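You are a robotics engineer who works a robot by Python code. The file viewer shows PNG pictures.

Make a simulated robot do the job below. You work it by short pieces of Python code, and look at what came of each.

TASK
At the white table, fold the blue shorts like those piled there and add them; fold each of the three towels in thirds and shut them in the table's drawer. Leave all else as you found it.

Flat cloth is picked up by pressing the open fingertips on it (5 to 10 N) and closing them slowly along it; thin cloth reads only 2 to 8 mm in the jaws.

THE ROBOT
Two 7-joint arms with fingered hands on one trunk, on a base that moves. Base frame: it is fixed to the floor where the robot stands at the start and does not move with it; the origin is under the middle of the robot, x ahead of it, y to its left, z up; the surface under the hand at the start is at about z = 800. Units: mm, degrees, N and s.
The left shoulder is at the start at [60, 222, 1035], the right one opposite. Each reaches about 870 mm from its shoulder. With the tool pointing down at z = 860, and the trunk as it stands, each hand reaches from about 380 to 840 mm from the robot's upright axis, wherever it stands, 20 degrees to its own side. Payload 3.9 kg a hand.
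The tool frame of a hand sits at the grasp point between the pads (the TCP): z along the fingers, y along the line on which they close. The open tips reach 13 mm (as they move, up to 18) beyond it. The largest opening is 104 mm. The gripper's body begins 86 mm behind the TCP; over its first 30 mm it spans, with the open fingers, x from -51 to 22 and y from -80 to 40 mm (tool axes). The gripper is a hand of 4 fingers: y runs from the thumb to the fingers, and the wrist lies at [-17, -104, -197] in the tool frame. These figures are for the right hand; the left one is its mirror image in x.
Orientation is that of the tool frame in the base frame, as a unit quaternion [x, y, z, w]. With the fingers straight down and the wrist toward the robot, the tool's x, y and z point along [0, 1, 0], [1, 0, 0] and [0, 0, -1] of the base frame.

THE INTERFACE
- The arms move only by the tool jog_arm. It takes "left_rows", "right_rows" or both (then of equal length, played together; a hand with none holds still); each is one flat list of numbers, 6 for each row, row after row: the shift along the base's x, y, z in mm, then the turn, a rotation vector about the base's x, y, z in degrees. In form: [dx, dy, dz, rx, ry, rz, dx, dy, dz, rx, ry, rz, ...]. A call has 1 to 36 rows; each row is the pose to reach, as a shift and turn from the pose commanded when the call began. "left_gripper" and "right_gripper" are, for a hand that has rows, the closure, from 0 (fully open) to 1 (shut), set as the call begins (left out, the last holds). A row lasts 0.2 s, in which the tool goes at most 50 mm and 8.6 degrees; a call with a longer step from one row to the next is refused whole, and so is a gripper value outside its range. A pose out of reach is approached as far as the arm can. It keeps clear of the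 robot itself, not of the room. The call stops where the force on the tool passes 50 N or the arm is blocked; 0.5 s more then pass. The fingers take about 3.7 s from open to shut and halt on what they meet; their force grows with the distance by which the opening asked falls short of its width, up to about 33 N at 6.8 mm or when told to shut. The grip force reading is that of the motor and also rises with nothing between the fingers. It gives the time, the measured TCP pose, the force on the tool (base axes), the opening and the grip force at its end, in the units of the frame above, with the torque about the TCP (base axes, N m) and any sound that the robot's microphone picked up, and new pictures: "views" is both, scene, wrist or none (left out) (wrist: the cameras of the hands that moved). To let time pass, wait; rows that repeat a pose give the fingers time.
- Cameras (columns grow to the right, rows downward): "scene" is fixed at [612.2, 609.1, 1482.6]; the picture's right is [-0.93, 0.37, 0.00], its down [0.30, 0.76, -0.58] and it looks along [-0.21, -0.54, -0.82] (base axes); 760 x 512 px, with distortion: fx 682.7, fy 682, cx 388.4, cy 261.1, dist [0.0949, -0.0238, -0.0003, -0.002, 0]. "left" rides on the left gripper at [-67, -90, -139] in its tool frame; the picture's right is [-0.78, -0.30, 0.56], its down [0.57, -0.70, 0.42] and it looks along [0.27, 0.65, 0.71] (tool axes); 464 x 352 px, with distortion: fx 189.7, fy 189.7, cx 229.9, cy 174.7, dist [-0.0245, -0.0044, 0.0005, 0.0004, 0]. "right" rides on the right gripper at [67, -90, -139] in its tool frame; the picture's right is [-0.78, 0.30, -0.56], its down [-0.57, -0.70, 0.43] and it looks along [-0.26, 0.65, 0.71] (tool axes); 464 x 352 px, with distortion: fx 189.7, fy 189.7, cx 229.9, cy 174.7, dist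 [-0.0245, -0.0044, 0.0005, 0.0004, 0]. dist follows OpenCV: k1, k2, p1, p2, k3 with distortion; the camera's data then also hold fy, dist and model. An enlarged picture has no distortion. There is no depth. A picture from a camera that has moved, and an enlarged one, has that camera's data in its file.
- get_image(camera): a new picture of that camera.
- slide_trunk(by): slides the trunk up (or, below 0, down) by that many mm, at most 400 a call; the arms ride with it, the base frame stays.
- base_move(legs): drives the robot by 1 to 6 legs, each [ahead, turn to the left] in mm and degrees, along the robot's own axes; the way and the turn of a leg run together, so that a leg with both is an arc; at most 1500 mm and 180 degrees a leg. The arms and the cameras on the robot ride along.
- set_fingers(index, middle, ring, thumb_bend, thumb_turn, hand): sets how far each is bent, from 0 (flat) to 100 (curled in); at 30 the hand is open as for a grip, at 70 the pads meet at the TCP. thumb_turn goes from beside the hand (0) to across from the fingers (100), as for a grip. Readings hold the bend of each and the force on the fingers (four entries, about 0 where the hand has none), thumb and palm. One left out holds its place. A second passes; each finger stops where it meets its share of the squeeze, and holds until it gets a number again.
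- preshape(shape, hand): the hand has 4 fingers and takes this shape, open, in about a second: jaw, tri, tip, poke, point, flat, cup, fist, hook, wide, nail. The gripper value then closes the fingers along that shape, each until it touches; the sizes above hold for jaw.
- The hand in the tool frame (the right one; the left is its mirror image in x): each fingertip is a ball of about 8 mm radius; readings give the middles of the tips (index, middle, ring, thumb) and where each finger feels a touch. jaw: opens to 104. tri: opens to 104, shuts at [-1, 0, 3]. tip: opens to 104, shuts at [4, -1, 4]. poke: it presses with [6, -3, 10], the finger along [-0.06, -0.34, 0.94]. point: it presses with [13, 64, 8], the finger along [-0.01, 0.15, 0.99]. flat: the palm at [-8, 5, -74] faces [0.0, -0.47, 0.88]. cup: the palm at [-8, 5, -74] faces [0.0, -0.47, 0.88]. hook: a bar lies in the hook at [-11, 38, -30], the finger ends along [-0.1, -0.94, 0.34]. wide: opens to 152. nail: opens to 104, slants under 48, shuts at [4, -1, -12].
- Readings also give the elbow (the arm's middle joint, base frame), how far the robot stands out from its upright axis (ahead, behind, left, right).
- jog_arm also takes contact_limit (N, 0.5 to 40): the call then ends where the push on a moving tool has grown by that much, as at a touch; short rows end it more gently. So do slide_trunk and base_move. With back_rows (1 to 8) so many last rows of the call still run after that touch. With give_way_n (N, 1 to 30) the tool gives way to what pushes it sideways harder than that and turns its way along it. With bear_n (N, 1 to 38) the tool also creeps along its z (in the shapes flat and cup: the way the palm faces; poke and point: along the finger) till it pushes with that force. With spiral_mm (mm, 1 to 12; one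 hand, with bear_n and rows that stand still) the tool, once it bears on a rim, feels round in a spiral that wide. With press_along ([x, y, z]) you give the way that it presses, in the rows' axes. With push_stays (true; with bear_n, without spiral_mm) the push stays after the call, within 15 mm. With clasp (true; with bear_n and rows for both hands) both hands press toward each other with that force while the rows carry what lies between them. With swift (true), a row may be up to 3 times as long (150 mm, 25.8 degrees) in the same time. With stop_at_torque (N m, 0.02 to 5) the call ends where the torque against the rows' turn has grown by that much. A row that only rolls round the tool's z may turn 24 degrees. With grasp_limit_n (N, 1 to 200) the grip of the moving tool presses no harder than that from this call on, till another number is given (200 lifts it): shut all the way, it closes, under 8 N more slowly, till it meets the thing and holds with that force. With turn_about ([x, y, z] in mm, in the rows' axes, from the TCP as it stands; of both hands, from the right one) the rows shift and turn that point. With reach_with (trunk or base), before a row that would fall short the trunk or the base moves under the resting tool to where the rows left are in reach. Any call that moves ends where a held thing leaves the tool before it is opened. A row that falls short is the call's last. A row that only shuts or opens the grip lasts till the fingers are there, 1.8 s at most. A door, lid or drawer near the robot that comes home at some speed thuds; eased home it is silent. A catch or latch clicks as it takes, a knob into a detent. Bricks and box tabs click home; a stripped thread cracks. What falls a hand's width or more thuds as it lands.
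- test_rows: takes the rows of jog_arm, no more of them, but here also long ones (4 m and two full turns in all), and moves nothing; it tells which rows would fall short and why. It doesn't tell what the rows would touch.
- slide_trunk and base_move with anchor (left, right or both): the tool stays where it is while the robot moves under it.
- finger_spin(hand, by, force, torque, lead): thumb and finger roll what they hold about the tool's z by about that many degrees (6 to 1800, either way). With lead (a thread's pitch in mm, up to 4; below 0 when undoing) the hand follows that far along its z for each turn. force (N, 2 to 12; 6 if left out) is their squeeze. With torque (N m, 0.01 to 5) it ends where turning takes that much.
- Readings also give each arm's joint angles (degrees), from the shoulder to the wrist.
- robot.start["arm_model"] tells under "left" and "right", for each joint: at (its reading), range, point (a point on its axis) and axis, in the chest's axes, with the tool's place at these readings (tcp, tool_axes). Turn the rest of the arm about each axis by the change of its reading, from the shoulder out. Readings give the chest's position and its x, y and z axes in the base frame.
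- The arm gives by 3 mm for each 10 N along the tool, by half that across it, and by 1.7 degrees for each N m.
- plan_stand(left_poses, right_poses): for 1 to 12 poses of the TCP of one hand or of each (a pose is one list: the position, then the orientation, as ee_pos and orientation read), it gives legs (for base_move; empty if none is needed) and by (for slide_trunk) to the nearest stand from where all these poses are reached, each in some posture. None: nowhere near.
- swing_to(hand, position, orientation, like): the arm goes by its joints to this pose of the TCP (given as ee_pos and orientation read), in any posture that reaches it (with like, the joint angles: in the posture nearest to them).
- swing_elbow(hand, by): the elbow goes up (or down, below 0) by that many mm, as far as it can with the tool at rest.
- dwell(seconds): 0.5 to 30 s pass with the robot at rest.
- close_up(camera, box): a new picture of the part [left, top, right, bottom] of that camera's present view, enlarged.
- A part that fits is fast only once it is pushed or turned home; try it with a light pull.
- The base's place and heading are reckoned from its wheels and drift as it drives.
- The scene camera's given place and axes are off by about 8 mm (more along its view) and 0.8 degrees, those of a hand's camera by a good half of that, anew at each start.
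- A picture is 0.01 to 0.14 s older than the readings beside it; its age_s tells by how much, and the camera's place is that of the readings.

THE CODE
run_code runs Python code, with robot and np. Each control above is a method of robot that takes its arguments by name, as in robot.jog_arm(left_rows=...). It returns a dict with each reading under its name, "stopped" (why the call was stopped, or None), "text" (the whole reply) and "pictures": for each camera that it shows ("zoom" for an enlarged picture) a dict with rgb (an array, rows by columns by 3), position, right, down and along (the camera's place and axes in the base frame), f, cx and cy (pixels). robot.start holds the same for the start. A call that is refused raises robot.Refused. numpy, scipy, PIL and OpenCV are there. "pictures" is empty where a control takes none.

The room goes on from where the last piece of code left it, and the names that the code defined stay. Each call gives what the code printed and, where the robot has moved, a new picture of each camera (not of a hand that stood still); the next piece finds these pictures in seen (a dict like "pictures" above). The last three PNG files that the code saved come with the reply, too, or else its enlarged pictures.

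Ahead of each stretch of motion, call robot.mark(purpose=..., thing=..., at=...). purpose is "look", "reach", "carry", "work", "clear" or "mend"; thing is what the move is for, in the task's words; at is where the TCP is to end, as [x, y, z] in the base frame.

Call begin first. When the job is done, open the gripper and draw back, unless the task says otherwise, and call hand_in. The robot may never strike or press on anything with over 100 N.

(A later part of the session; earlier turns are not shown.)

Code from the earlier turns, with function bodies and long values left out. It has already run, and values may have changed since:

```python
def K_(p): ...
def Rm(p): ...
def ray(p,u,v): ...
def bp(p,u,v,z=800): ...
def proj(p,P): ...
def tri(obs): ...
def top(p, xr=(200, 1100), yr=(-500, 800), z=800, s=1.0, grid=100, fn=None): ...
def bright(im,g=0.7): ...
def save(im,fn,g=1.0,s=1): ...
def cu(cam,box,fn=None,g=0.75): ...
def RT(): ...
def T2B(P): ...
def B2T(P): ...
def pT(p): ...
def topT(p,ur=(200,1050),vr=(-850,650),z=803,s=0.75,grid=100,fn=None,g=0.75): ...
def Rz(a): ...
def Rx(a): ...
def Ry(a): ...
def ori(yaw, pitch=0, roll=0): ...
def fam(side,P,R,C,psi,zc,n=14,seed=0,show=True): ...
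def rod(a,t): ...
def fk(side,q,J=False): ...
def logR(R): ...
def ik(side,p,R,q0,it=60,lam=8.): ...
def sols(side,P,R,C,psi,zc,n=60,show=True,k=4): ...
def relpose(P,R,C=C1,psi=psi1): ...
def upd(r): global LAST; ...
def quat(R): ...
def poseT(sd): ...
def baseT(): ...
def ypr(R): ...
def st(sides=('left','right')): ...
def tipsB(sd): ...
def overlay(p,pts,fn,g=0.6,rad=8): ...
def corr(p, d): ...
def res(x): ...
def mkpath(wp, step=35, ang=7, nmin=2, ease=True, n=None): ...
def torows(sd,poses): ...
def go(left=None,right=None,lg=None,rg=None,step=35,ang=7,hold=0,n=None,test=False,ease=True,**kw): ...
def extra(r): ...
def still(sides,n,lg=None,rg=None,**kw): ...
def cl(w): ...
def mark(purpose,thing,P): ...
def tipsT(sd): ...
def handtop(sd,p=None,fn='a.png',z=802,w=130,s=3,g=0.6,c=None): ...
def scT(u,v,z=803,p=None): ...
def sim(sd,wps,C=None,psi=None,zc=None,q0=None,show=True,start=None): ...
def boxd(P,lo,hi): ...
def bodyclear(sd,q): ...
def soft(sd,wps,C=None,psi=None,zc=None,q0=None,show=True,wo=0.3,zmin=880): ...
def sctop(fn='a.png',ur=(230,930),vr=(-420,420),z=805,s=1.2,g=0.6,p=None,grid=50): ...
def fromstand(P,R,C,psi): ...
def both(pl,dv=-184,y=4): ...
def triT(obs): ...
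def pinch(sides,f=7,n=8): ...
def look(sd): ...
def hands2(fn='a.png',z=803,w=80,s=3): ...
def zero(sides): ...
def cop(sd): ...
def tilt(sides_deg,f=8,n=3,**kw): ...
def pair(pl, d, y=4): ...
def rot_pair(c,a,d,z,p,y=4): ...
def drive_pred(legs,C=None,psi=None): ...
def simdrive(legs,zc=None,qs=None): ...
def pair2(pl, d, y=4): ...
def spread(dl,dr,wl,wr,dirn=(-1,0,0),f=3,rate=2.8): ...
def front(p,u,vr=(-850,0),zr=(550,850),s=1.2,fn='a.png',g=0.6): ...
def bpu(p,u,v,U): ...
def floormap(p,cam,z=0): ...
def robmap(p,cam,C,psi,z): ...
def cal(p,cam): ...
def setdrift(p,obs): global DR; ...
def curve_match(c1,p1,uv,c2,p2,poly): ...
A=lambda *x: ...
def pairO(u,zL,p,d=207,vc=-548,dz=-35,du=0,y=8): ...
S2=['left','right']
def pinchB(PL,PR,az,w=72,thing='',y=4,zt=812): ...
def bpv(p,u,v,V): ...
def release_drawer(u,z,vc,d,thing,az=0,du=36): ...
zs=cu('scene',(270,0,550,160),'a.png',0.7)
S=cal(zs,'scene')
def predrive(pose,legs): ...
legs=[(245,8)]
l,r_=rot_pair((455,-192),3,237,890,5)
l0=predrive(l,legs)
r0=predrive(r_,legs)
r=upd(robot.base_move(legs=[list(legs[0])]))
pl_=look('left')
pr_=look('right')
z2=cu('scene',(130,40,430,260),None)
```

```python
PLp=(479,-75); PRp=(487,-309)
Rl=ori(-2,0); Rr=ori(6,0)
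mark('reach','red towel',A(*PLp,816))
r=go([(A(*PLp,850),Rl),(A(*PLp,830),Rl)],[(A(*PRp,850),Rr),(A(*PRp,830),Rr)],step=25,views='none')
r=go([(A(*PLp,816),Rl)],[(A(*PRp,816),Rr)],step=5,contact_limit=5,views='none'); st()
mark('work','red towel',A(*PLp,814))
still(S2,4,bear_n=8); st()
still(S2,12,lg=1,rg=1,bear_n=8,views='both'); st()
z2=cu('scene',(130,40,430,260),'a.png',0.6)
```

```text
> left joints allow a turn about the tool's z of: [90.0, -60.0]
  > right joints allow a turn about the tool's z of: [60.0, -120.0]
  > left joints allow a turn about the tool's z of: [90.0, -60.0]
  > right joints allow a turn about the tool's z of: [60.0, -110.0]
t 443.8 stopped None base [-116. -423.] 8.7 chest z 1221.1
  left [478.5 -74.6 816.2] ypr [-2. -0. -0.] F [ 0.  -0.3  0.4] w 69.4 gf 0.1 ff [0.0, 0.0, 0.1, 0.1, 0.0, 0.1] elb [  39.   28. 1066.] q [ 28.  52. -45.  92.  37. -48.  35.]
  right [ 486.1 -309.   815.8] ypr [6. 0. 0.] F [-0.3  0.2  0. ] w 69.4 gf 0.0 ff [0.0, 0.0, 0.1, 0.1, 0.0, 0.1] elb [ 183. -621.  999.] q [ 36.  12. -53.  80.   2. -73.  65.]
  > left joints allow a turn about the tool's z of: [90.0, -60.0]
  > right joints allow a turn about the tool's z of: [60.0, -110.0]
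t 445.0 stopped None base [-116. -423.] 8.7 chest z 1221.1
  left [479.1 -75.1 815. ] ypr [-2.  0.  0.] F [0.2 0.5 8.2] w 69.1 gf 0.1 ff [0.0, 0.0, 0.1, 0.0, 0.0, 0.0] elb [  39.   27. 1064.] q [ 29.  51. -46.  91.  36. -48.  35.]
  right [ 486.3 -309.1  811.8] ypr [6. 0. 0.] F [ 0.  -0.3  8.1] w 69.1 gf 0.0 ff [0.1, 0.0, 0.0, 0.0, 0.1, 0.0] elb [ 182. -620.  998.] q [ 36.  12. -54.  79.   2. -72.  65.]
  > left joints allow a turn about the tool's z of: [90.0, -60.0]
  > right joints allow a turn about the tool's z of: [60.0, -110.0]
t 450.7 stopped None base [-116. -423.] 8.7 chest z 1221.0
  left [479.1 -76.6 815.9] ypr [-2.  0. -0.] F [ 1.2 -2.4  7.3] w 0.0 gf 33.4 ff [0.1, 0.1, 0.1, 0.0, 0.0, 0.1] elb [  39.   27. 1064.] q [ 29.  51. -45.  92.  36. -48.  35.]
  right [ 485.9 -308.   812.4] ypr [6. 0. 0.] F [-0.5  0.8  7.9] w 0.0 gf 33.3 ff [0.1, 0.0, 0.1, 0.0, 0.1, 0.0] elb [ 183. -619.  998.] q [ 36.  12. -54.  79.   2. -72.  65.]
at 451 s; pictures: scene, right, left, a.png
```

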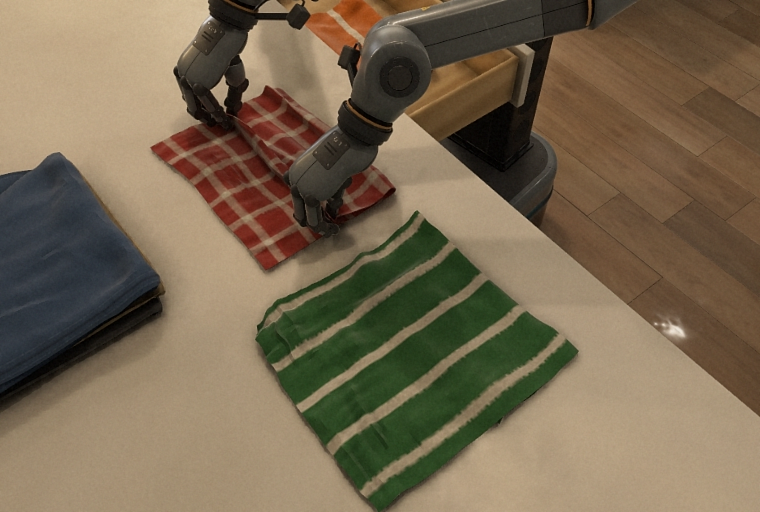

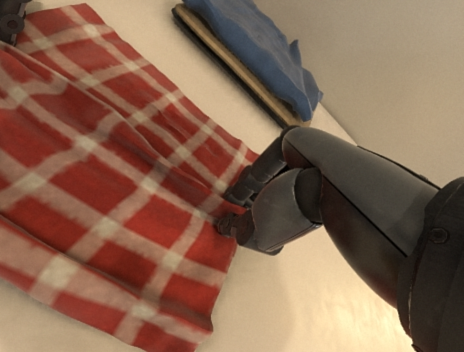

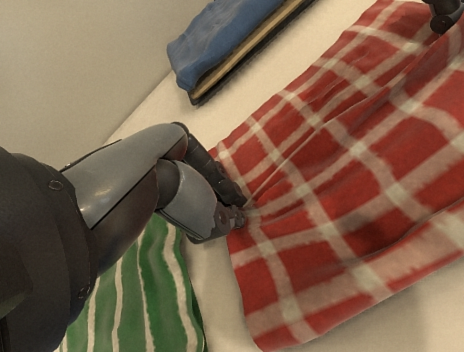

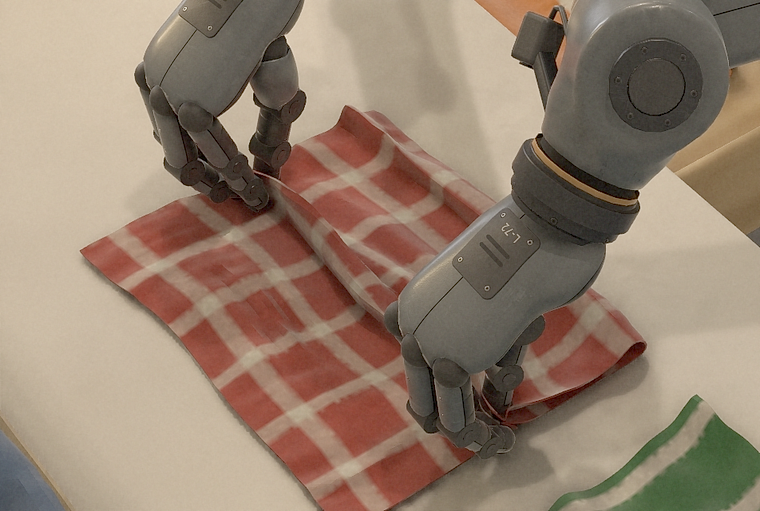

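```python
l,r_=rot_pair((482,-192),2,224,872,2)
mark('carry','red towel',A(470,-100,975))
r=go([l],[r_],step=10,views='both'); st()
z2=cu('scene',(130,30,430,260),'a.png',0.6)
```

```text
> left joints allow a turn about the tool's z of: [110.0, -50.0]
  > right joints allow a turn about the tool's z of: [70.0, -130.0]
t 452.8 stopped None base [-116. -423.] 8.7 chest z 1220.9
  left [477.6 -78.4 865.7] ypr [-2.  2. -0.] F [ 0.4 -0.3 -0.1] w 0.0 gf 32.8 ff [0.0, 0.0, 0.0, 0.0, 0.1, 0.1] elb [  31.   41. 1080.] q [ 28.  56. -42. 100.  38. -52.  36.]
  right [ 486.  -305.2  865.9] ypr [6. 2. 0.] F [-0.2  0.2 -0.4] w 0.0 gf 33.2 ff [0.0, 0.0, 0.0, 0.0, 0.0, 0.0] elb [ 195. -624. 1008.] q [ 38.  14. -52.  86.   4. -79.  65.]
at 453 s; pictures: scene, right, left, a.png
```

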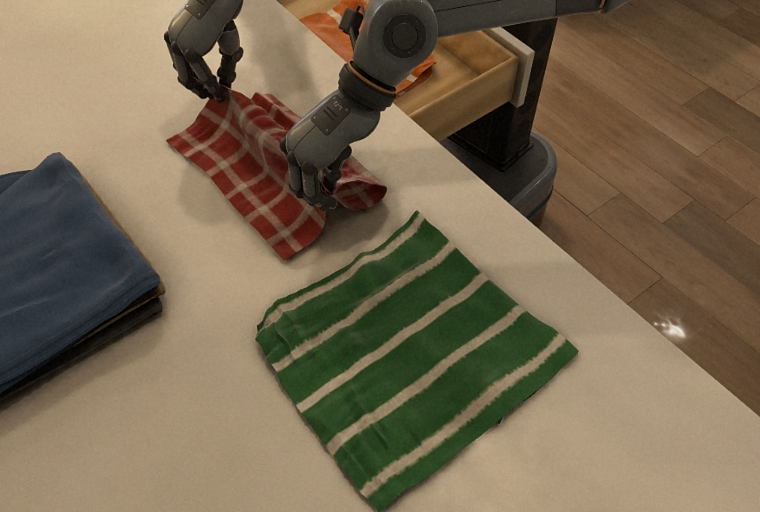

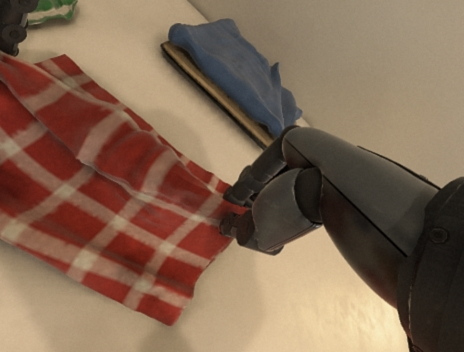

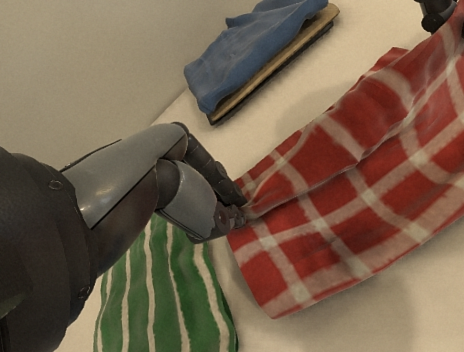

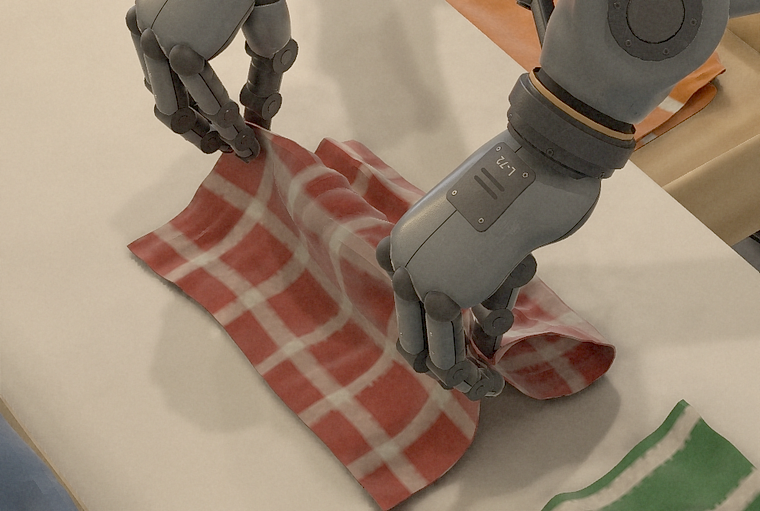

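```python
l1,r1=rot_pair((480,-194),2,224,930,5); l2,r2=rot_pair((470,-230),4,224,975,8)
r=go([l1,l2],[r1,r2],step=16,views='both'); st()
z2=cu('scene',(90,0,400,230),'a.png',0.6)
save(r['pictures']['left']['rgb'],'b.png',0.7,2); save(r['pictures']['right']['rgb'],'c.png',0.7,2)
```

```text
> left joints allow a turn about the tool's z of: [210.0, -60.0]
  > right joints allow a turn about the tool's z of: [50.0, -230.0]
t 455.2 stopped None base [-116. -423.] 8.7 chest z 1221.2
  left [ 461.4 -118.5  975. ] ypr [-0.  8. -0.] F [ 0.1 -0.   0. ] w 0.0 gf 32.8 ff [0.1, 0.0, 0.0, 0.1, 0.1, 0.0] elb [  23.   58. 1105.] q [ 29.  61. -36. 117.  35. -62.  47.]
  right [ 478.3 -341.5  975.6] ypr [ 8.  8. -0.] F [-0.4  0.2 -0.3] w 0.0 gf 32.8 ff [0.0, 0.1, 0.1, 0.0, 0.0, 0.0] elb [ 202. -658. 1018.] q [ 38.  20. -46. 106.   4. -90.  59.]
at 455 s; pictures: scene, right, left, a.png, b.png, c.png
```

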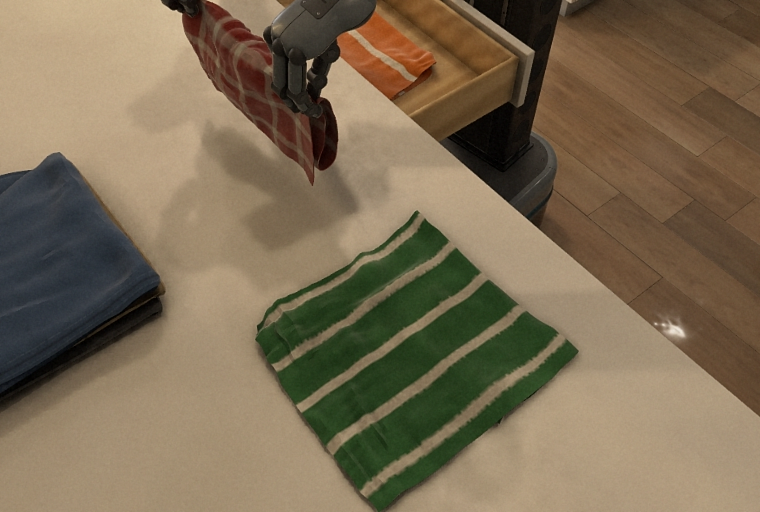

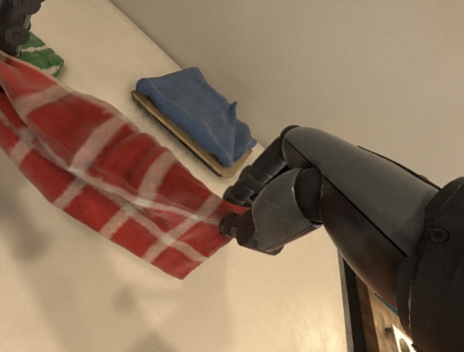

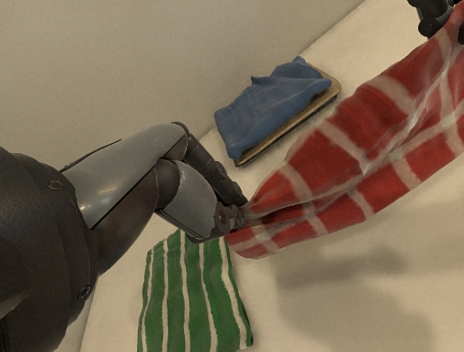

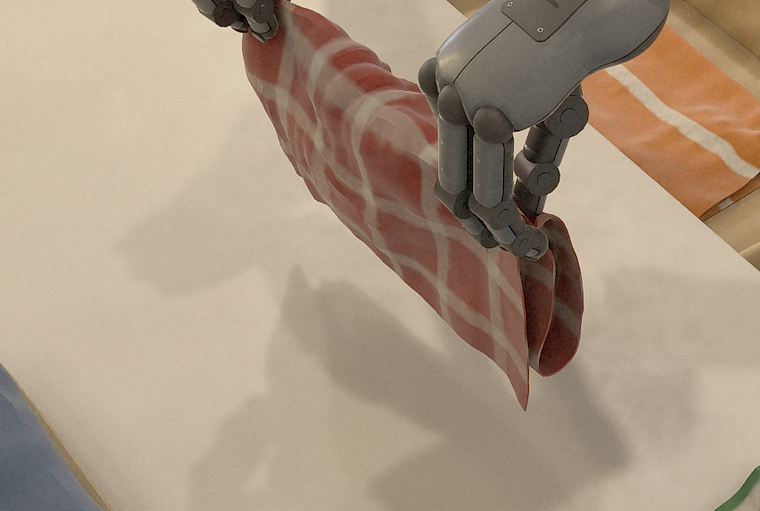

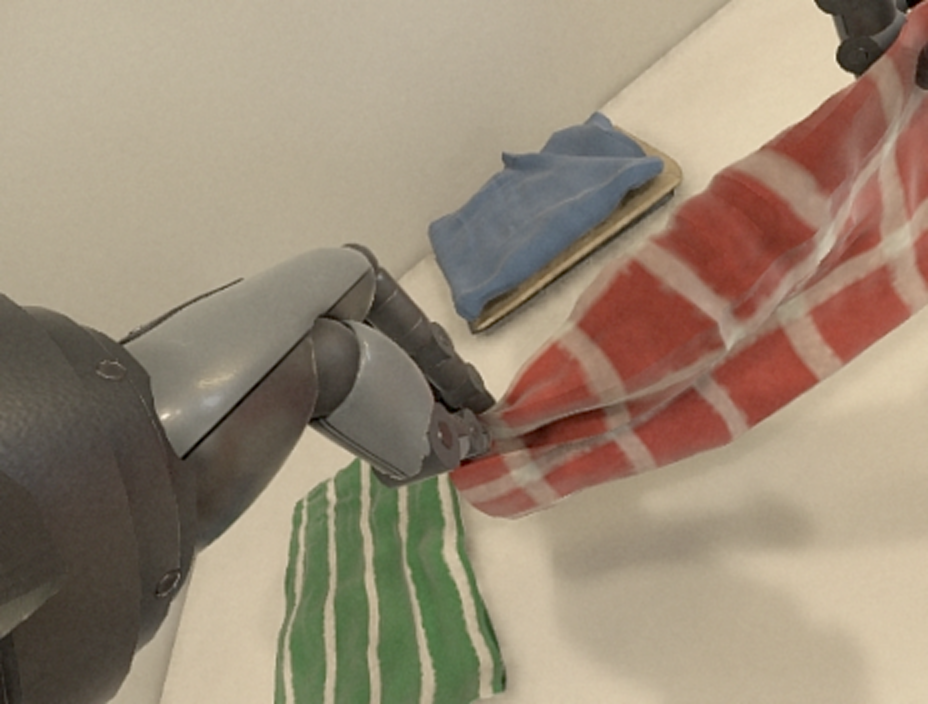

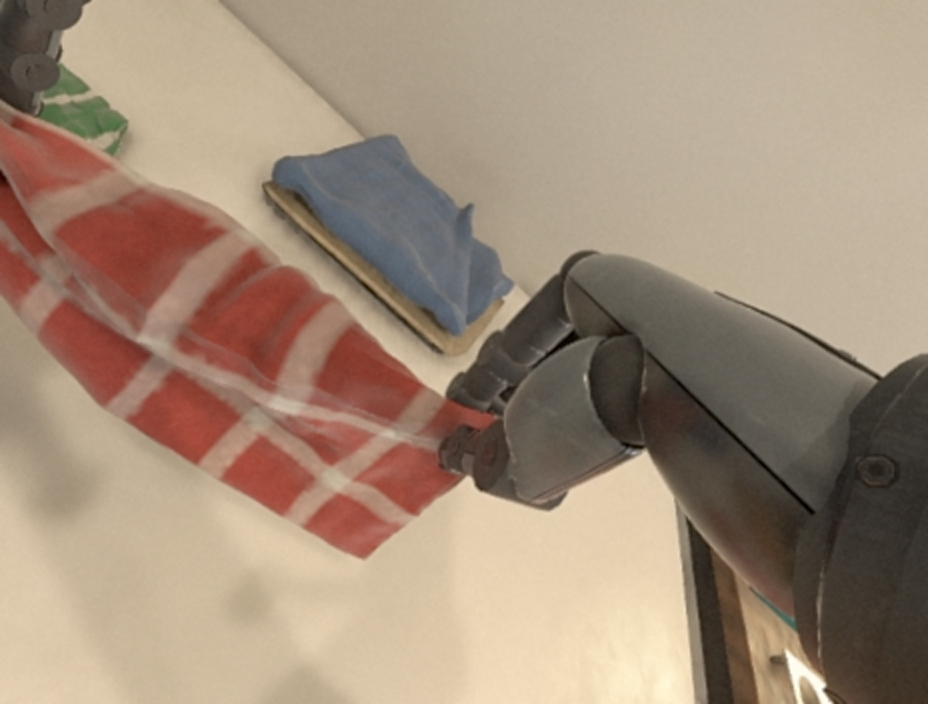

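```python
mark('carry','red towel',A(97,-340,718))
r=upd(robot.base_move(legs=[[-245,-8.5]])); extra(r); st()
W=[rot_pair((235,-400),-1,226,970,10),rot_pair((216,-452),0,227,930,13),rot_pair((218,-452),0,227,880,16),rot_pair((230,-452),0,226,842,22),rot_pair((232,-452),0,225,822,25)]
r=go([w[0] for w in W],[w[1] for w in W],step=20,views='both'); st()
zs=cu('scene',(270,0,550,160),'a.png',0.7)
```

```text
t 457.5 stopped None base [-350. -443.] 0.3 chest z 1221.2
  left [ 258.1 -224.5  975.2] ypr [-9.  8. -0.] F [-0.  -0.4  0.2] w 0.0 gf 33.6 ff [0.1, 0.0, 0.0, 0.0, 0.0, 0.0] elb [-149.   14. 1105.] q [ 29.  61. -36. 117.  35. -62.  47.]
  right [ 241.9 -448.1  975.8] ypr [-0.  8. -0.] F [-0.6  0.1 -0.2] w 0.0 gf 32.9 ff [0.0, 0.0, 0.1, 0.1, 0.0, 0.0] elb [ -76. -721. 1017.] q [ 38.  20. -46. 106.   4. -89.  59.]
  > left joints allow a turn about the tool's z of: [360.0, -70.0]
  > right joints allow a turn about the tool's z of: [70.0, -350.0]
t 460.8 stopped None base [-350. -443.] 0.3 chest z 1220.4
  left [ 232.9 -339.6  820.7] ypr [-4. 25. -0.] F [ 0.2 -0.2  0. ] w 0.0 gf 32.9 ff [0.1, 0.0, 0.0, 0.0, 0.1, 0.0] elb [-179.  -61.  998.] q [ 18.  39. -56. 100. -26. -49.  82.]
  right [ 232.8 -564.1  822. ] ypr [ 4. 25. -0.] F [-0.4  0.2  0.1] w 0.0 gf 33.1 ff [0.0, 0.0, 0.0, 0.0, 0.0, 0.0] elb [-224. -794.  967.] q [  7.  31. -42. 100. -27. -44.  67.]
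at 461 s; pictures: scene, right, left, a.png
```

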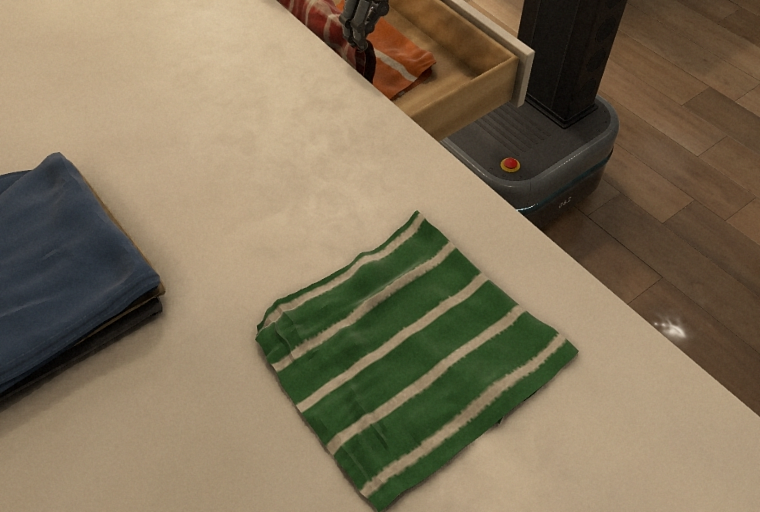

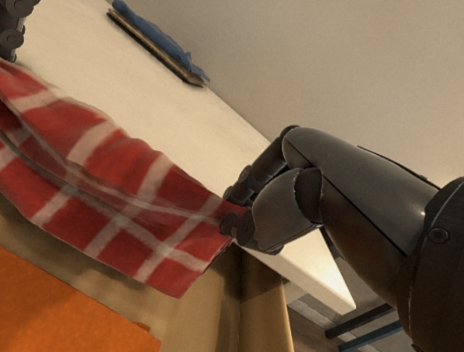

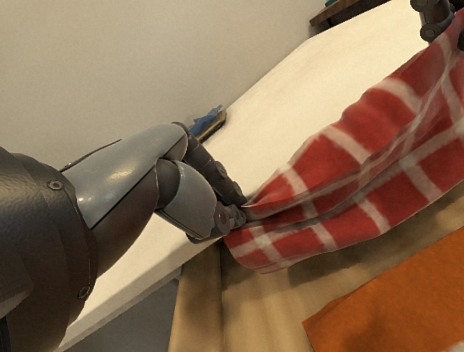

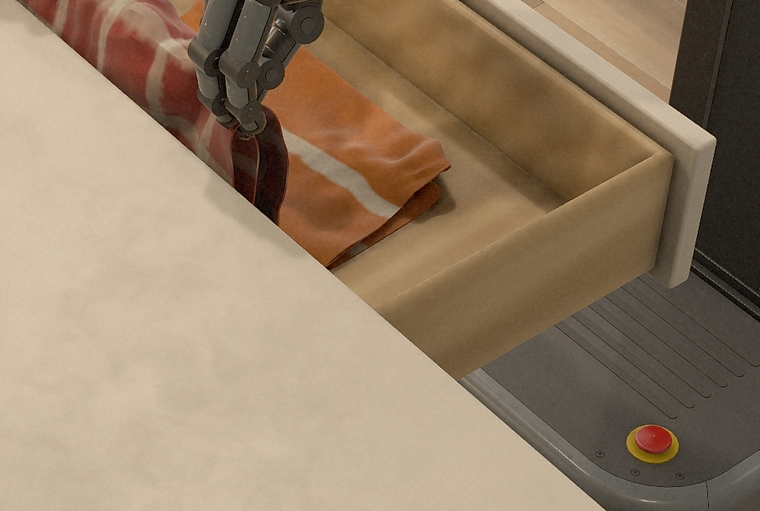

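```python
W=[rot_pair((215,-452),0,226,806,24),rot_pair((160,-452),0,227,760,21),rot_pair((100,-452),0,227,717,16)]
mark('carry','red towel',W[-1][0][0])
r=go([w[0] for w in W],[w[1] for w in W],step=15,views='both'); st()
zs=cu('scene',(290,0,470,120),'a.png',0.7)
save(r['pictures']['left']['rgb'],'b.png',0.7,2); save(r['pictures']['right']['rgb'],'c.png',0.7,2)
```

```text
> left joints allow a turn about the tool's z of: [360.0, -80.0]
  > right joints allow a turn about the tool's z of: [70.0, -350.0]
t 463.9 stopped None base [-350. -443.] 0.3 chest z 1221.3
  left [  99.8 -338.6  717.4] ypr [-4. 16.  0.] F [ 0.2 -0.4  0.1] w 0.0 gf 33.3 ff [0.0, 0.0, 0.1, 0.1, 0.1, 0.0] elb [-255.  -54.  984.] q [  3.  40. -62. 101. -38. -50.  88.]
  right [ 100.1 -565.4  716.3] ypr [ 4. 16.  0.] F [-0.2  0.1  0.1] w 0.0 gf 33.5 ff [0.0, 0.0, 0.0, 0.0, 0.1, 0.0] elb [-316. -798.  965.] q [-10.  32. -46. 101. -39. -40.  74.]
at 464 s; pictures: scene, right, left, a.png, b.png, c.png
```

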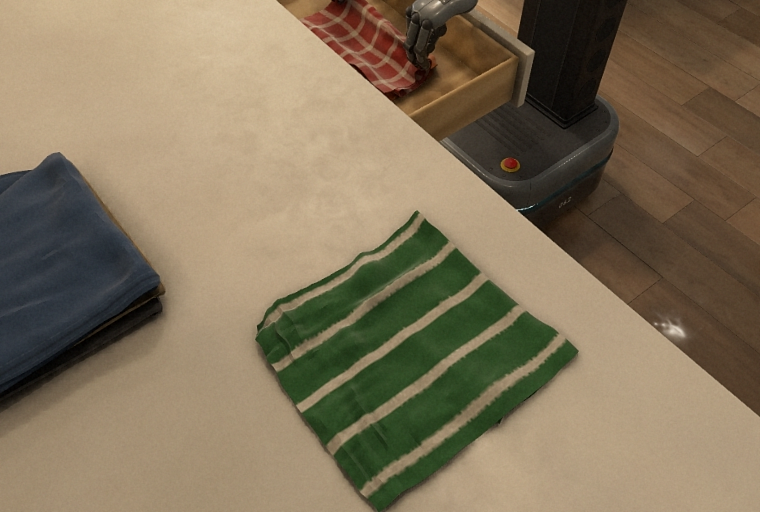

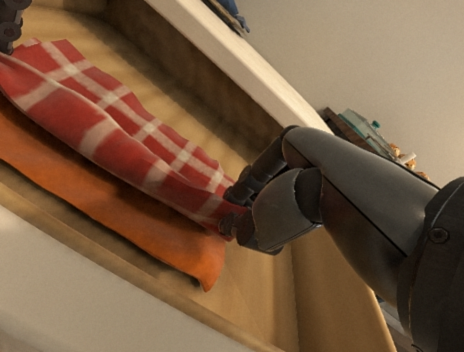

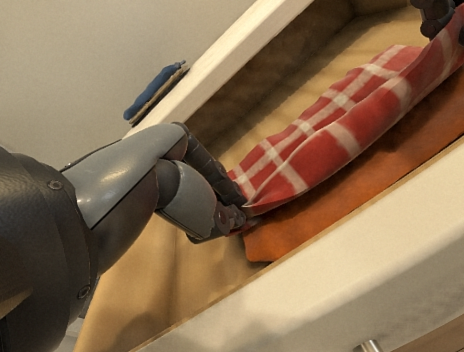

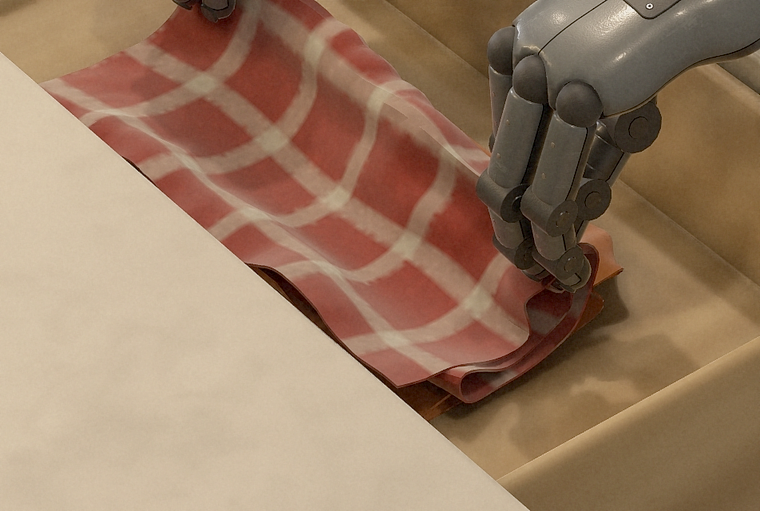

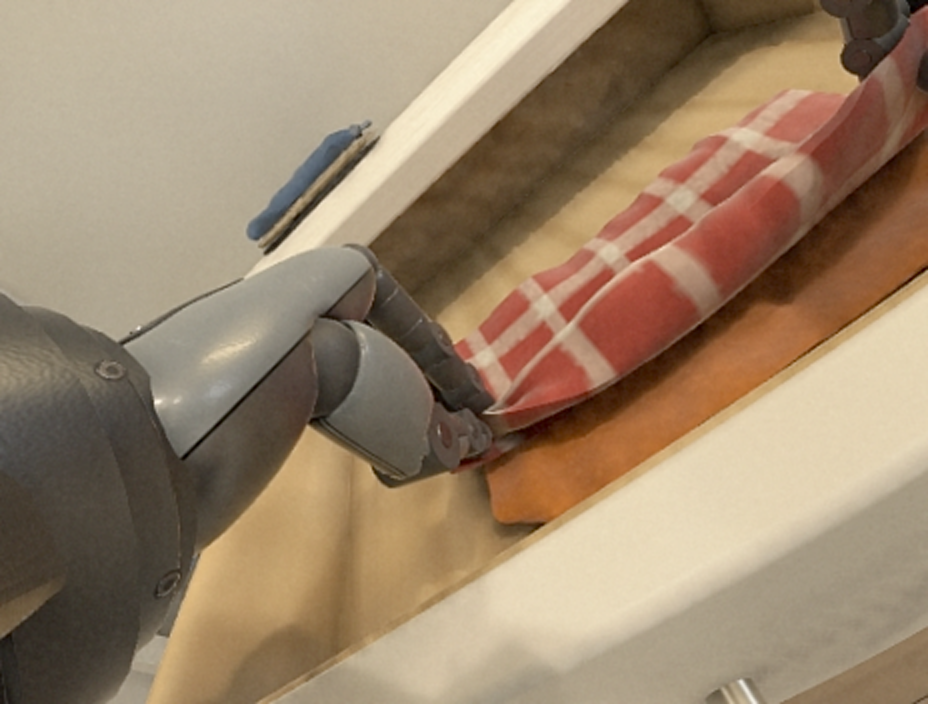

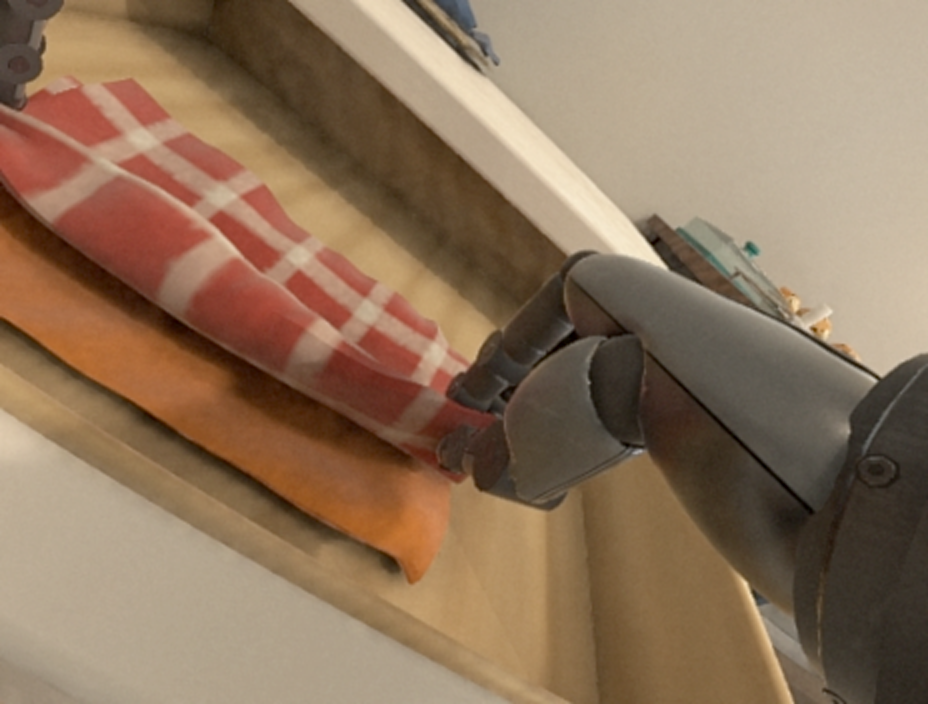

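```python
r=release_drawer(93,713,-452,228,'red towel',du=33)
zs=cu('scene',(290,0,470,120),'a.png',0.7)
pl_=r['pictures']['left']; pr_=r['pictures']['right']
topT(cal(pl_,'left'),(-20,330),(-720,-190),695,1.6,50,'b.png',0.7); topT(cal(pr_,'right'),(-20,330),(-720,-190),695,1.6,50,'c.png',0.7)
```

```text
> left joints allow a turn about the tool's z of: [360.0, -80.0]
  > right joints allow a turn about the tool's z of: [70.0, -350.0]
t 464.8 stopped None base [-350. -443.] 0.3 chest z 1221.3
  left [  89.7 -338.1  711. ] ypr [-4. 14. -0.] F [ 0.3 -0.4 -0.1] w 0.0 gf 32.9 ff [0.0, 0.0, 0.0, 0.0, 0.1, 0.0] elb [-259.  -53.  984.] q [  2.  40. -62. 102. -36. -50.  88.]
  right [  89.8 -565.8  711.7] ypr [ 4. 14. -0.] F [-0.2  0.2  0.1] w 0.0 gf 33.1 ff [0.0, 0.1, 0.0, 0.0, 0.1, 0.1] elb [-320. -797.  966.] q [-11.  32. -47. 102. -38. -42.  73.]
  > left joints allow a turn about the tool's z of: [360.0, -80.0]
  > right joints allow a turn about the tool's z of: [70.0, -350.0]
  > left joints allow a turn about the tool's z of: [360.0, -70.0]
  > right joints allow a turn about the tool's z of: [70.0, -80.0]
t 467.9 stopped None base [-350. -443.] 0.3 chest z 1221.2
  left [  59.7 -336.   719.6] ypr [-4.  4.  0.] F [ 0.1 -0.   0. ] w 17.6 gf 0.1 ff [0.0, 0.0, 0.1, 0.1, 0.1, 0.0] elb [-257.  -42.  992.] q [  3.  43. -63. 110. -20. -58.  78.]
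  right [  60.3 -568.5  718.7] ypr [ 4.  4. -0.] F [-0.   0.2 -0.3] w 17.9 gf 0.0 ff [0.0, 0.0, 0.0, 0.0, 0.0, 0.0] elb [-311. -817.  976.] q [ -9.  36. -50. 111. -21. -53.  64.]
  > left joints allow a turn about the tool's z of: [270.0, -80.0]
  > right joints allow a turn about the tool's z of: [80.0, -260.0]
t 469.9 stopped None base [-350. -443.] 0.3 chest z 1221.0
  left [  85.6 -312.3  883.4] ypr [-4.  6.  0.] F [ 0.  -0.2  0.1] w 17.6 gf 0.0 ff [0.0, 0.0, 0.0, 0.1, 0.0, 0.0] elb [-227.    3. 1042.] q [  9.  55. -52. 137.  -1. -74.  68.]
  right [  85.6 -590.7  883.4] ypr [4. 6. 0.] F [-0.4 -0.3  0. ] w 17.9 gf 0.1 ff [0.0, 0.0, 0.0, 0.0, 0.0, 0.0] elb [-279. -856. 1003.] q [ -4.  45. -40. 137.  -3. -73.  54.]
at 470 s; pictures: scene, right, left, a.png, b.png, c.png
```

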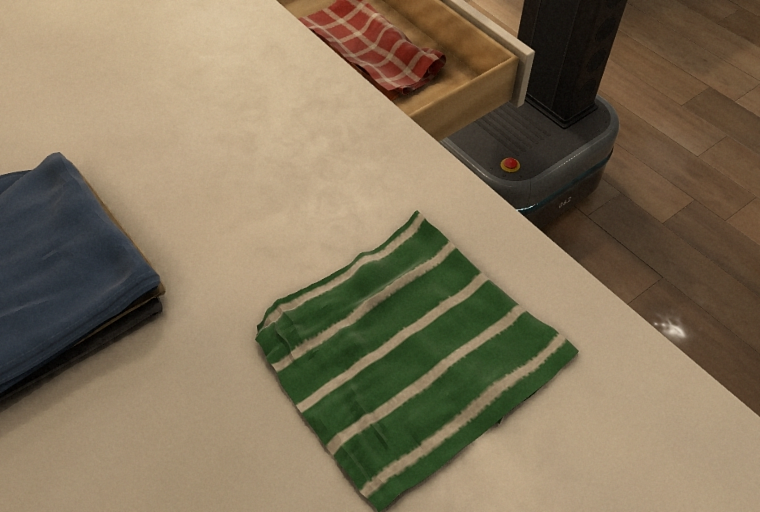

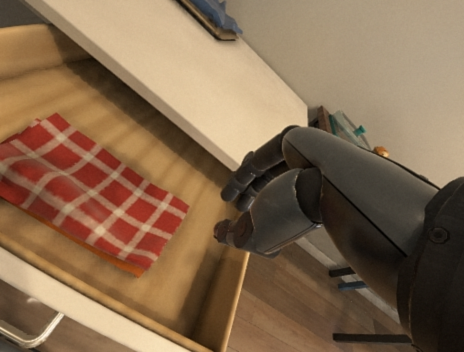

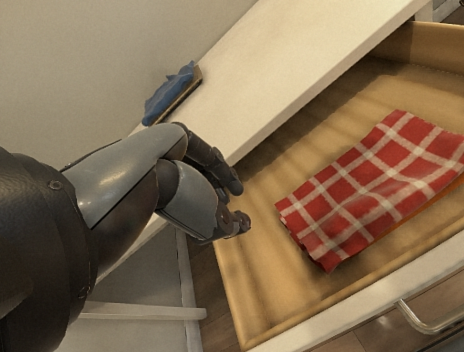

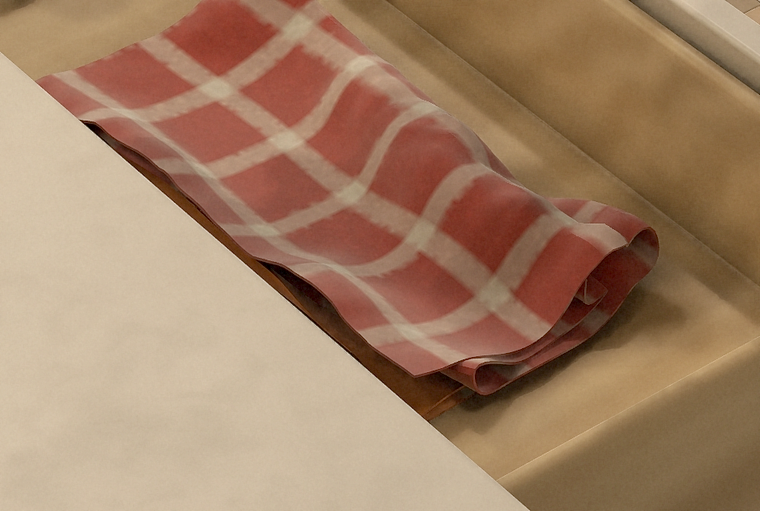

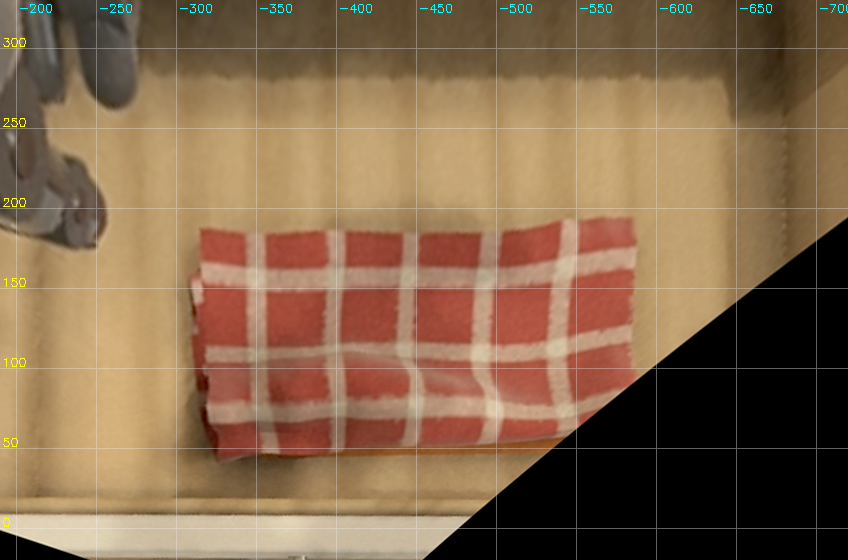

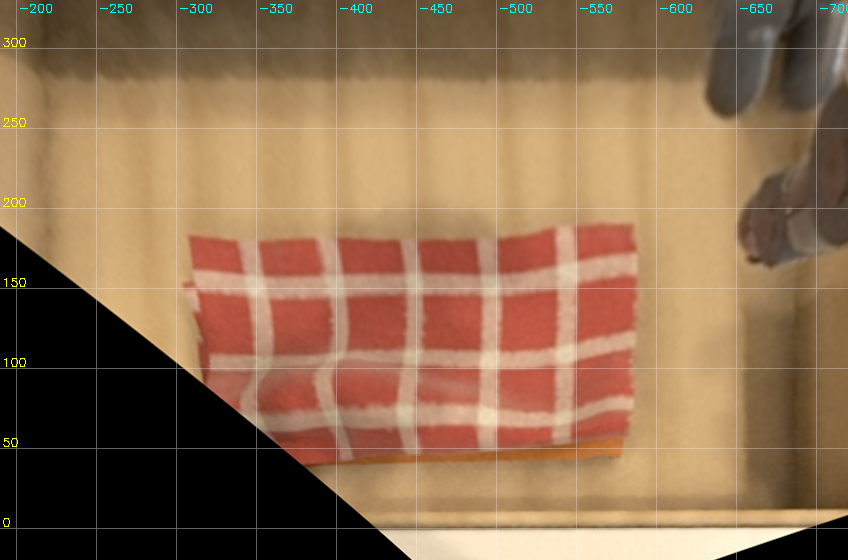

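```python
zl=cu('left',(265,95,464,290),'a.png',0.7); zr=cu('right',(0,95,200,290),'b.png',0.7)
z3=cu('scene',(240,200,600,512),'c.png',0.6)
```

```text
at 470 s; pictures: a.png, b.png, c.png
```

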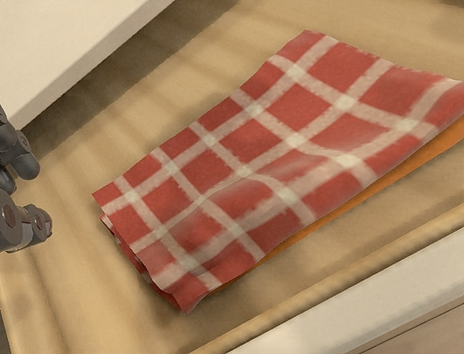

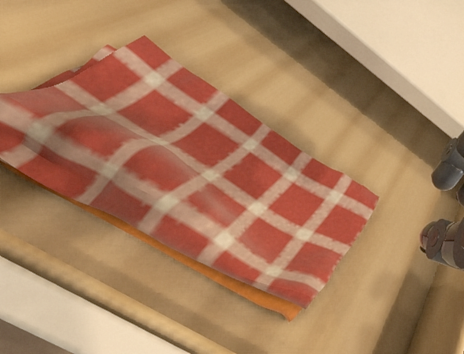

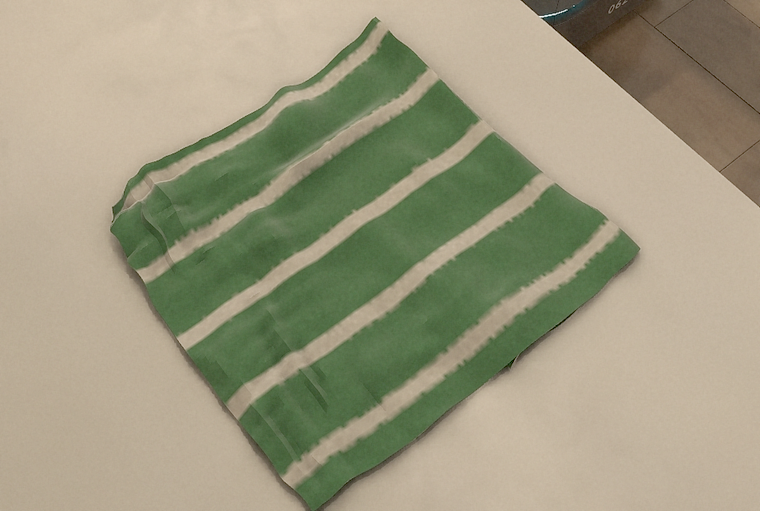

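```python
for nm,l,r_ in [('far1',(131,194),(153,79)),('far3',(205,140),(253,143)),('far5',(296,72),(331,195)),('mid3',(245,170),(210,175)),('mid5',(345,101),(302,234)),('near1',(184,262),(38,127)),('near2',(233,229),(110,168)),('near3',(287,195),(165,203)),('near4',(350,160),(226,240)),('near5',(408,124),(272,272))]:
    print(nm,triT([('left',zl,*l),('right',zr,*r_)]))
print('green flap end',scT(508,369,803,z3).round())
for legs in ([(0,40),(440,0),(0,-15)],[(200,62),(260,-35)],[(180,70),(300,-50)]):
    C,ps=drive_pred(legs); print('==',legs,C,ps)
    l,r_=rot_pair((495,133),0,222,815,0)
    ql=sim('left',[(l[0]+A(-60,-60,80),l[1]),l,(l[0]+A(-10,0,160),ori(-4,8))],C=C,psi=ps); qr=sim('right',[(r_[0]+A(-60,-60,80),r_[1]),r_,(r_[0]+A(-10,0,160),ori(4,8))],C=C,psi=ps); print(bodyclear('right',qr).min())
```

```text
far1 (array([ 152., -351.,  699.]), array([2.9, 2.9]))
far3 (array([ 166., -446.,  680.]), array([1.5, 1.5]))
far5 (array([ 158., -541.,  698.]), array([1.5, 1.5]))
mid3 (array([ 112., -446.,  688.]), array([2.2, 2.2]))
mid5 (array([ 114., -542.,  688.]), array([2.4, 2.4]))
near1 (array([  68., -352.,  707.]), array([2.7, 2.7]))
near2 (array([  71., -400.,  702.]), array([2.6, 2.6]))
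near3 (array([  69., -446.,  709.]), array([2.8, 2.8]))
near4 (array([  70., -497.,  702.]), array([1.3, 1.3]))
near5 (array([  69., -542.,  699.]), array([2.3, 2.3]))
green flap end [487. 272. 803.]
== [(0, 40), (440, 0), (0, -15)] [ -14. -158.] 25.3
left [435. 184. 895.] [-4. -0.  0.] [ 32.  56. -51. 118.  38. -58.  36.] err 0 0 elb [   3.  331. 1087.] wr(rob) [ 469.  183. -130.]
left [495. 244. 815.] [-4. -0.  0.] [ 37.  47. -55.  92.  44. -45.  24.] err 0 0 elb [  48.  309. 1070.] wr(rob) [ 549.  212. -210.]
left [485. 244. 975.] [-4.  8.  0.] [ 39.  60. -44. 113.  50. -53.  29.] err 0 0 elb [  14.  346. 1123.] wr(rob) [517. 229. -66.]
right [435. -38. 895.] [ 4. -0.  0.] [  12.   22.  -49.  123.  -13. -103.   71.] err 0 0 elb [ 254. -370.  954.] wr(rob) [ 354.  -61. -129.]
right [495.  22. 815.] [ 4. -0.  0.] [ 20.  16. -49.  98. -10. -88.  75.] err 0 0 elb [ 278. -325.  961.] wr(rob) [ 434.  -33. -209.]
right [485.  22. 975.] [4. 8. 0.] [  28.   15.  -46.  115.  -13. -108.   69.] err 0 0 elb [ 308. -298.  979.] wr(rob) [400. -19. -66.]
109.94793490847943
== [(200, 62), (260, -35)] [  -5. -163.] 27.3
left [435. 184. 895.] [-4. -0.  0.] [ 33.  55. -51. 118.  39. -58.  35.] err 0 0 elb [   1.  325. 1087.] wr(rob) [ 470.  175. -130.]
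left [495. 244. 815.] [-4. -0.  0.] [ 38.  45. -56.  92.  44. -45.  23.] err 0 0 elb [  47.  303. 1069.] wr(rob) [ 550.  201. -210.]
left [485. 244. 975.] [-4.  8.  0.] [ 40.  59. -45. 112.  50. -53.  28.] err 0 0 elb [  13.  340. 1122.] wr(rob) [519. 219. -66.]
right [435. -38. 895.] [ 4. -0.  0.] [  10.   22.  -49.  125.  -15. -104.   72.] err 0 0 elb [ 263. -371.  952.] wr(rob) [ 346.  -65. -129.]
right [495.  22. 815.] [ 4. -0.  0.] [ 18.  17. -49. 100. -11. -89.  76.] err 0 0 elb [ 287. -328.  958.] wr(rob) [ 427.  -39. -209.]
right [485.  22. 975.] [4. 8. 0.] [  26.   15.  -46.  116.  -15. -109.   69.] err 0 0 elb [ 317. -297.  976.] wr(rob) [394. -24. -66.]
107.78596803013806
== [(180, 70), (300, -50)] [  -7. -138.] 20.3
left [435. 184. 895.] [-4. -0.  0.] [ 25.  61. -47. 124.  35. -59.  42.] err 0 0 elb [  15.  357. 1094.] wr(rob) [ 438.  207. -130.]
left [495. 244. 815.] [-4. -0.  0.] [ 30.  53. -52. 100.  39. -46.  30.] err 0 0 elb [  54.  338. 1072.] wr(rob) [ 515.  242. -210.]
left [485. 244. 975.] [-4.  8.  0.] [ 31.  67. -40. 120.  47. -52.  35.] err 0 0 elb [  21.  373. 1134.] wr(rob) [482. 257. -66.]
right [435. -38. 895.] [ 4. -0.  0.] [  12.   21.  -51.  123.  -13. -102.   69.] err 0 0 elb [ 242. -367.  953.] wr(rob) [ 344.  -46. -129.]
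right [495.  22. 815.] [ 4. -0.  0.] [ 20.  15. -52.  98. -11. -87.  74.] err 0 0 elb [ 268. -322.  960.] wr(rob) [ 421.  -11. -209.]
right [485.  22. 975.] [4. 8. 0.] [  28.   13.  -49.  115.  -13. -107.   67.] err 0 0 elb [ 298. -296.  978.] wr(rob) [387.  -0. -66.]
102.17278893033398
at 470 s; pictures: none, as the robot has not moved
```

```python
legs=[(170,65),(215,-45)]; print(drive_pred(legs))
l,r_=rot_pair((455,115),1,225,895,5)
l0=predrive(l,legs); r0=predrive(r_,legs); print(l0[0].round(),ypr(l0[1]).round(),r0[0].round(),ypr(r0[1]).round())
ql=sim('left',[l0]); qr=sim('right',[r0]); print(bodyclear('right',qr).min())
C,ps=drive_pred(legs); l,r_=rot_pair((495,134),1,222,815,0)
sim('left',[l],C=C,psi=ps,q0=ql); sim('right',[r_],C=C,psi=ps,q0=qr)
r=go([l0],[r0],test=True)
```

```text
(array([ -60., -213.]), np.float64(20.3))
[ 283. -204.  895.] [-23.   5.   0.] [ 210. -417.  895.] [-15.   5.  -0.]
left [ 283.2 -204.1  895. ] [-23.   5.   0.] [ 34.  63. -47. 103.  50. -43.  26.] err 0 0 elb [-134.   15. 1120.] wr(rob) [ 529.  298. -139.]
right [ 210.  -416.8  895. ] [-15.   5.  -0.] [ 30.   8. -51.  95. -11. -94.  72.] err 0 0 elb [-109. -668.  980.] wr(rob) [ 438.   39. -139.]
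106.27499611023384
left [493.1 245.  815. ] [-3. -0.  0.] [ 41.  50. -55.  80.  55. -41.  16.] err 0 0 elb [  47.  259. 1092.] wr(rob) [ 588.  294. -210.]
right [496.9  23.  815. ] [ 5. -0.  0.] [ 35.   5. -50.  75.  -6. -80.  74.] err 0 0 elb [ 251. -318.  992.] wr(rob) [ 499.   39. -209.]
8 rows: every row is in reach
left fingertips at the last pose, as now bent (base frame): [[345.0, -128.0, 892.0], [348.0, -109.0, 892.0], [349.0, -89.0, 896.0], [312.0, -116.0, 890.0]]
right fingertips at the last pose, as now bent (base frame): [[334.0, -333.0, 892.0], [335.0, -352.0, 892.0], [335.0, -372.0, 896.0], [300.0, -342.0, 890.0]]
at 470 s; pictures: scene
```

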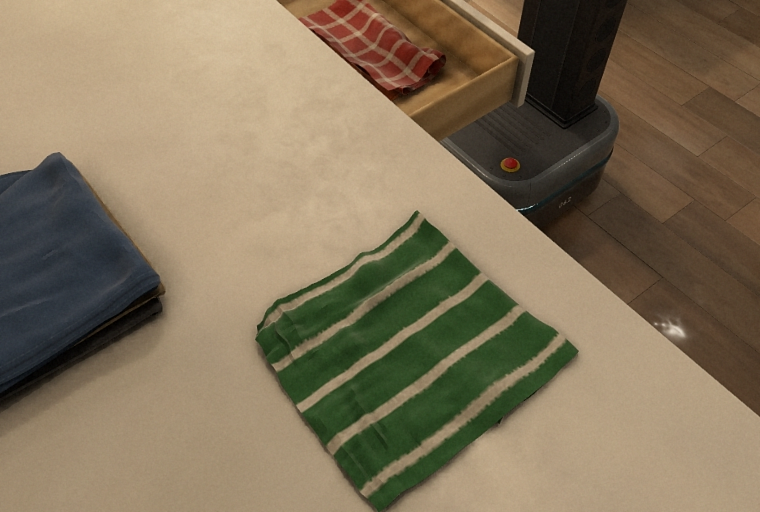

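```python
mark('reach','green towel',A(493,245,816))
r=go([l0],[r0],lg=cl(74),rg=cl(74),views='none')
r=upd(robot.base_move(legs=[list(x) for x in legs])); extra(r); st()
pl_=look('left'); pr_=look('right')
z2=cu('scene',(240,130,680,512),None); overlay(cal(z2,'scene'),list(tipsB('left'))+list(tipsB('right')),'a.png',0.6)
topT(cal(pr_,'right'),(310,690),(-60,340),804,1.8,50,'b.png',0.7); topT(cal(pl_,'left'),(310,690),(-60,340),804,1.8,50,'c.png',0.7)
```

```text
> left joints allow a turn about the tool's z of: [110.0, -50.0]
  > right joints allow a turn about the tool's z of: [50.0, -250.0]
t 477.6 stopped None base [ -68. -212.] 20.6 chest z 1221.3
  left [448.2 235.2 894.4] ypr [-3.  5. -0.] F [ 0.3 -0.2  0.2] w 75.5 gf 0.0 ff [0.0, 0.1, 0.0, 0.0, 0.0, 0.1] elb [ -21.  293. 1118.] q [ 34.  62. -47. 102.  50. -43.  26.]
  right [453.   10.8 894.7] ypr [ 5.  5. -0.] F [-0.7 -0.2  0.1] w 75.5 gf 0.0 ff [0.1, 0.0, 0.0, 0.0, 0.1, 0.0] elb [ 255. -343.  991.] q [ 34.  11. -54.  95.  -7. -94.  76.]
at 478 s; pictures: scene, right, left, a.png, b.png, c.png
```

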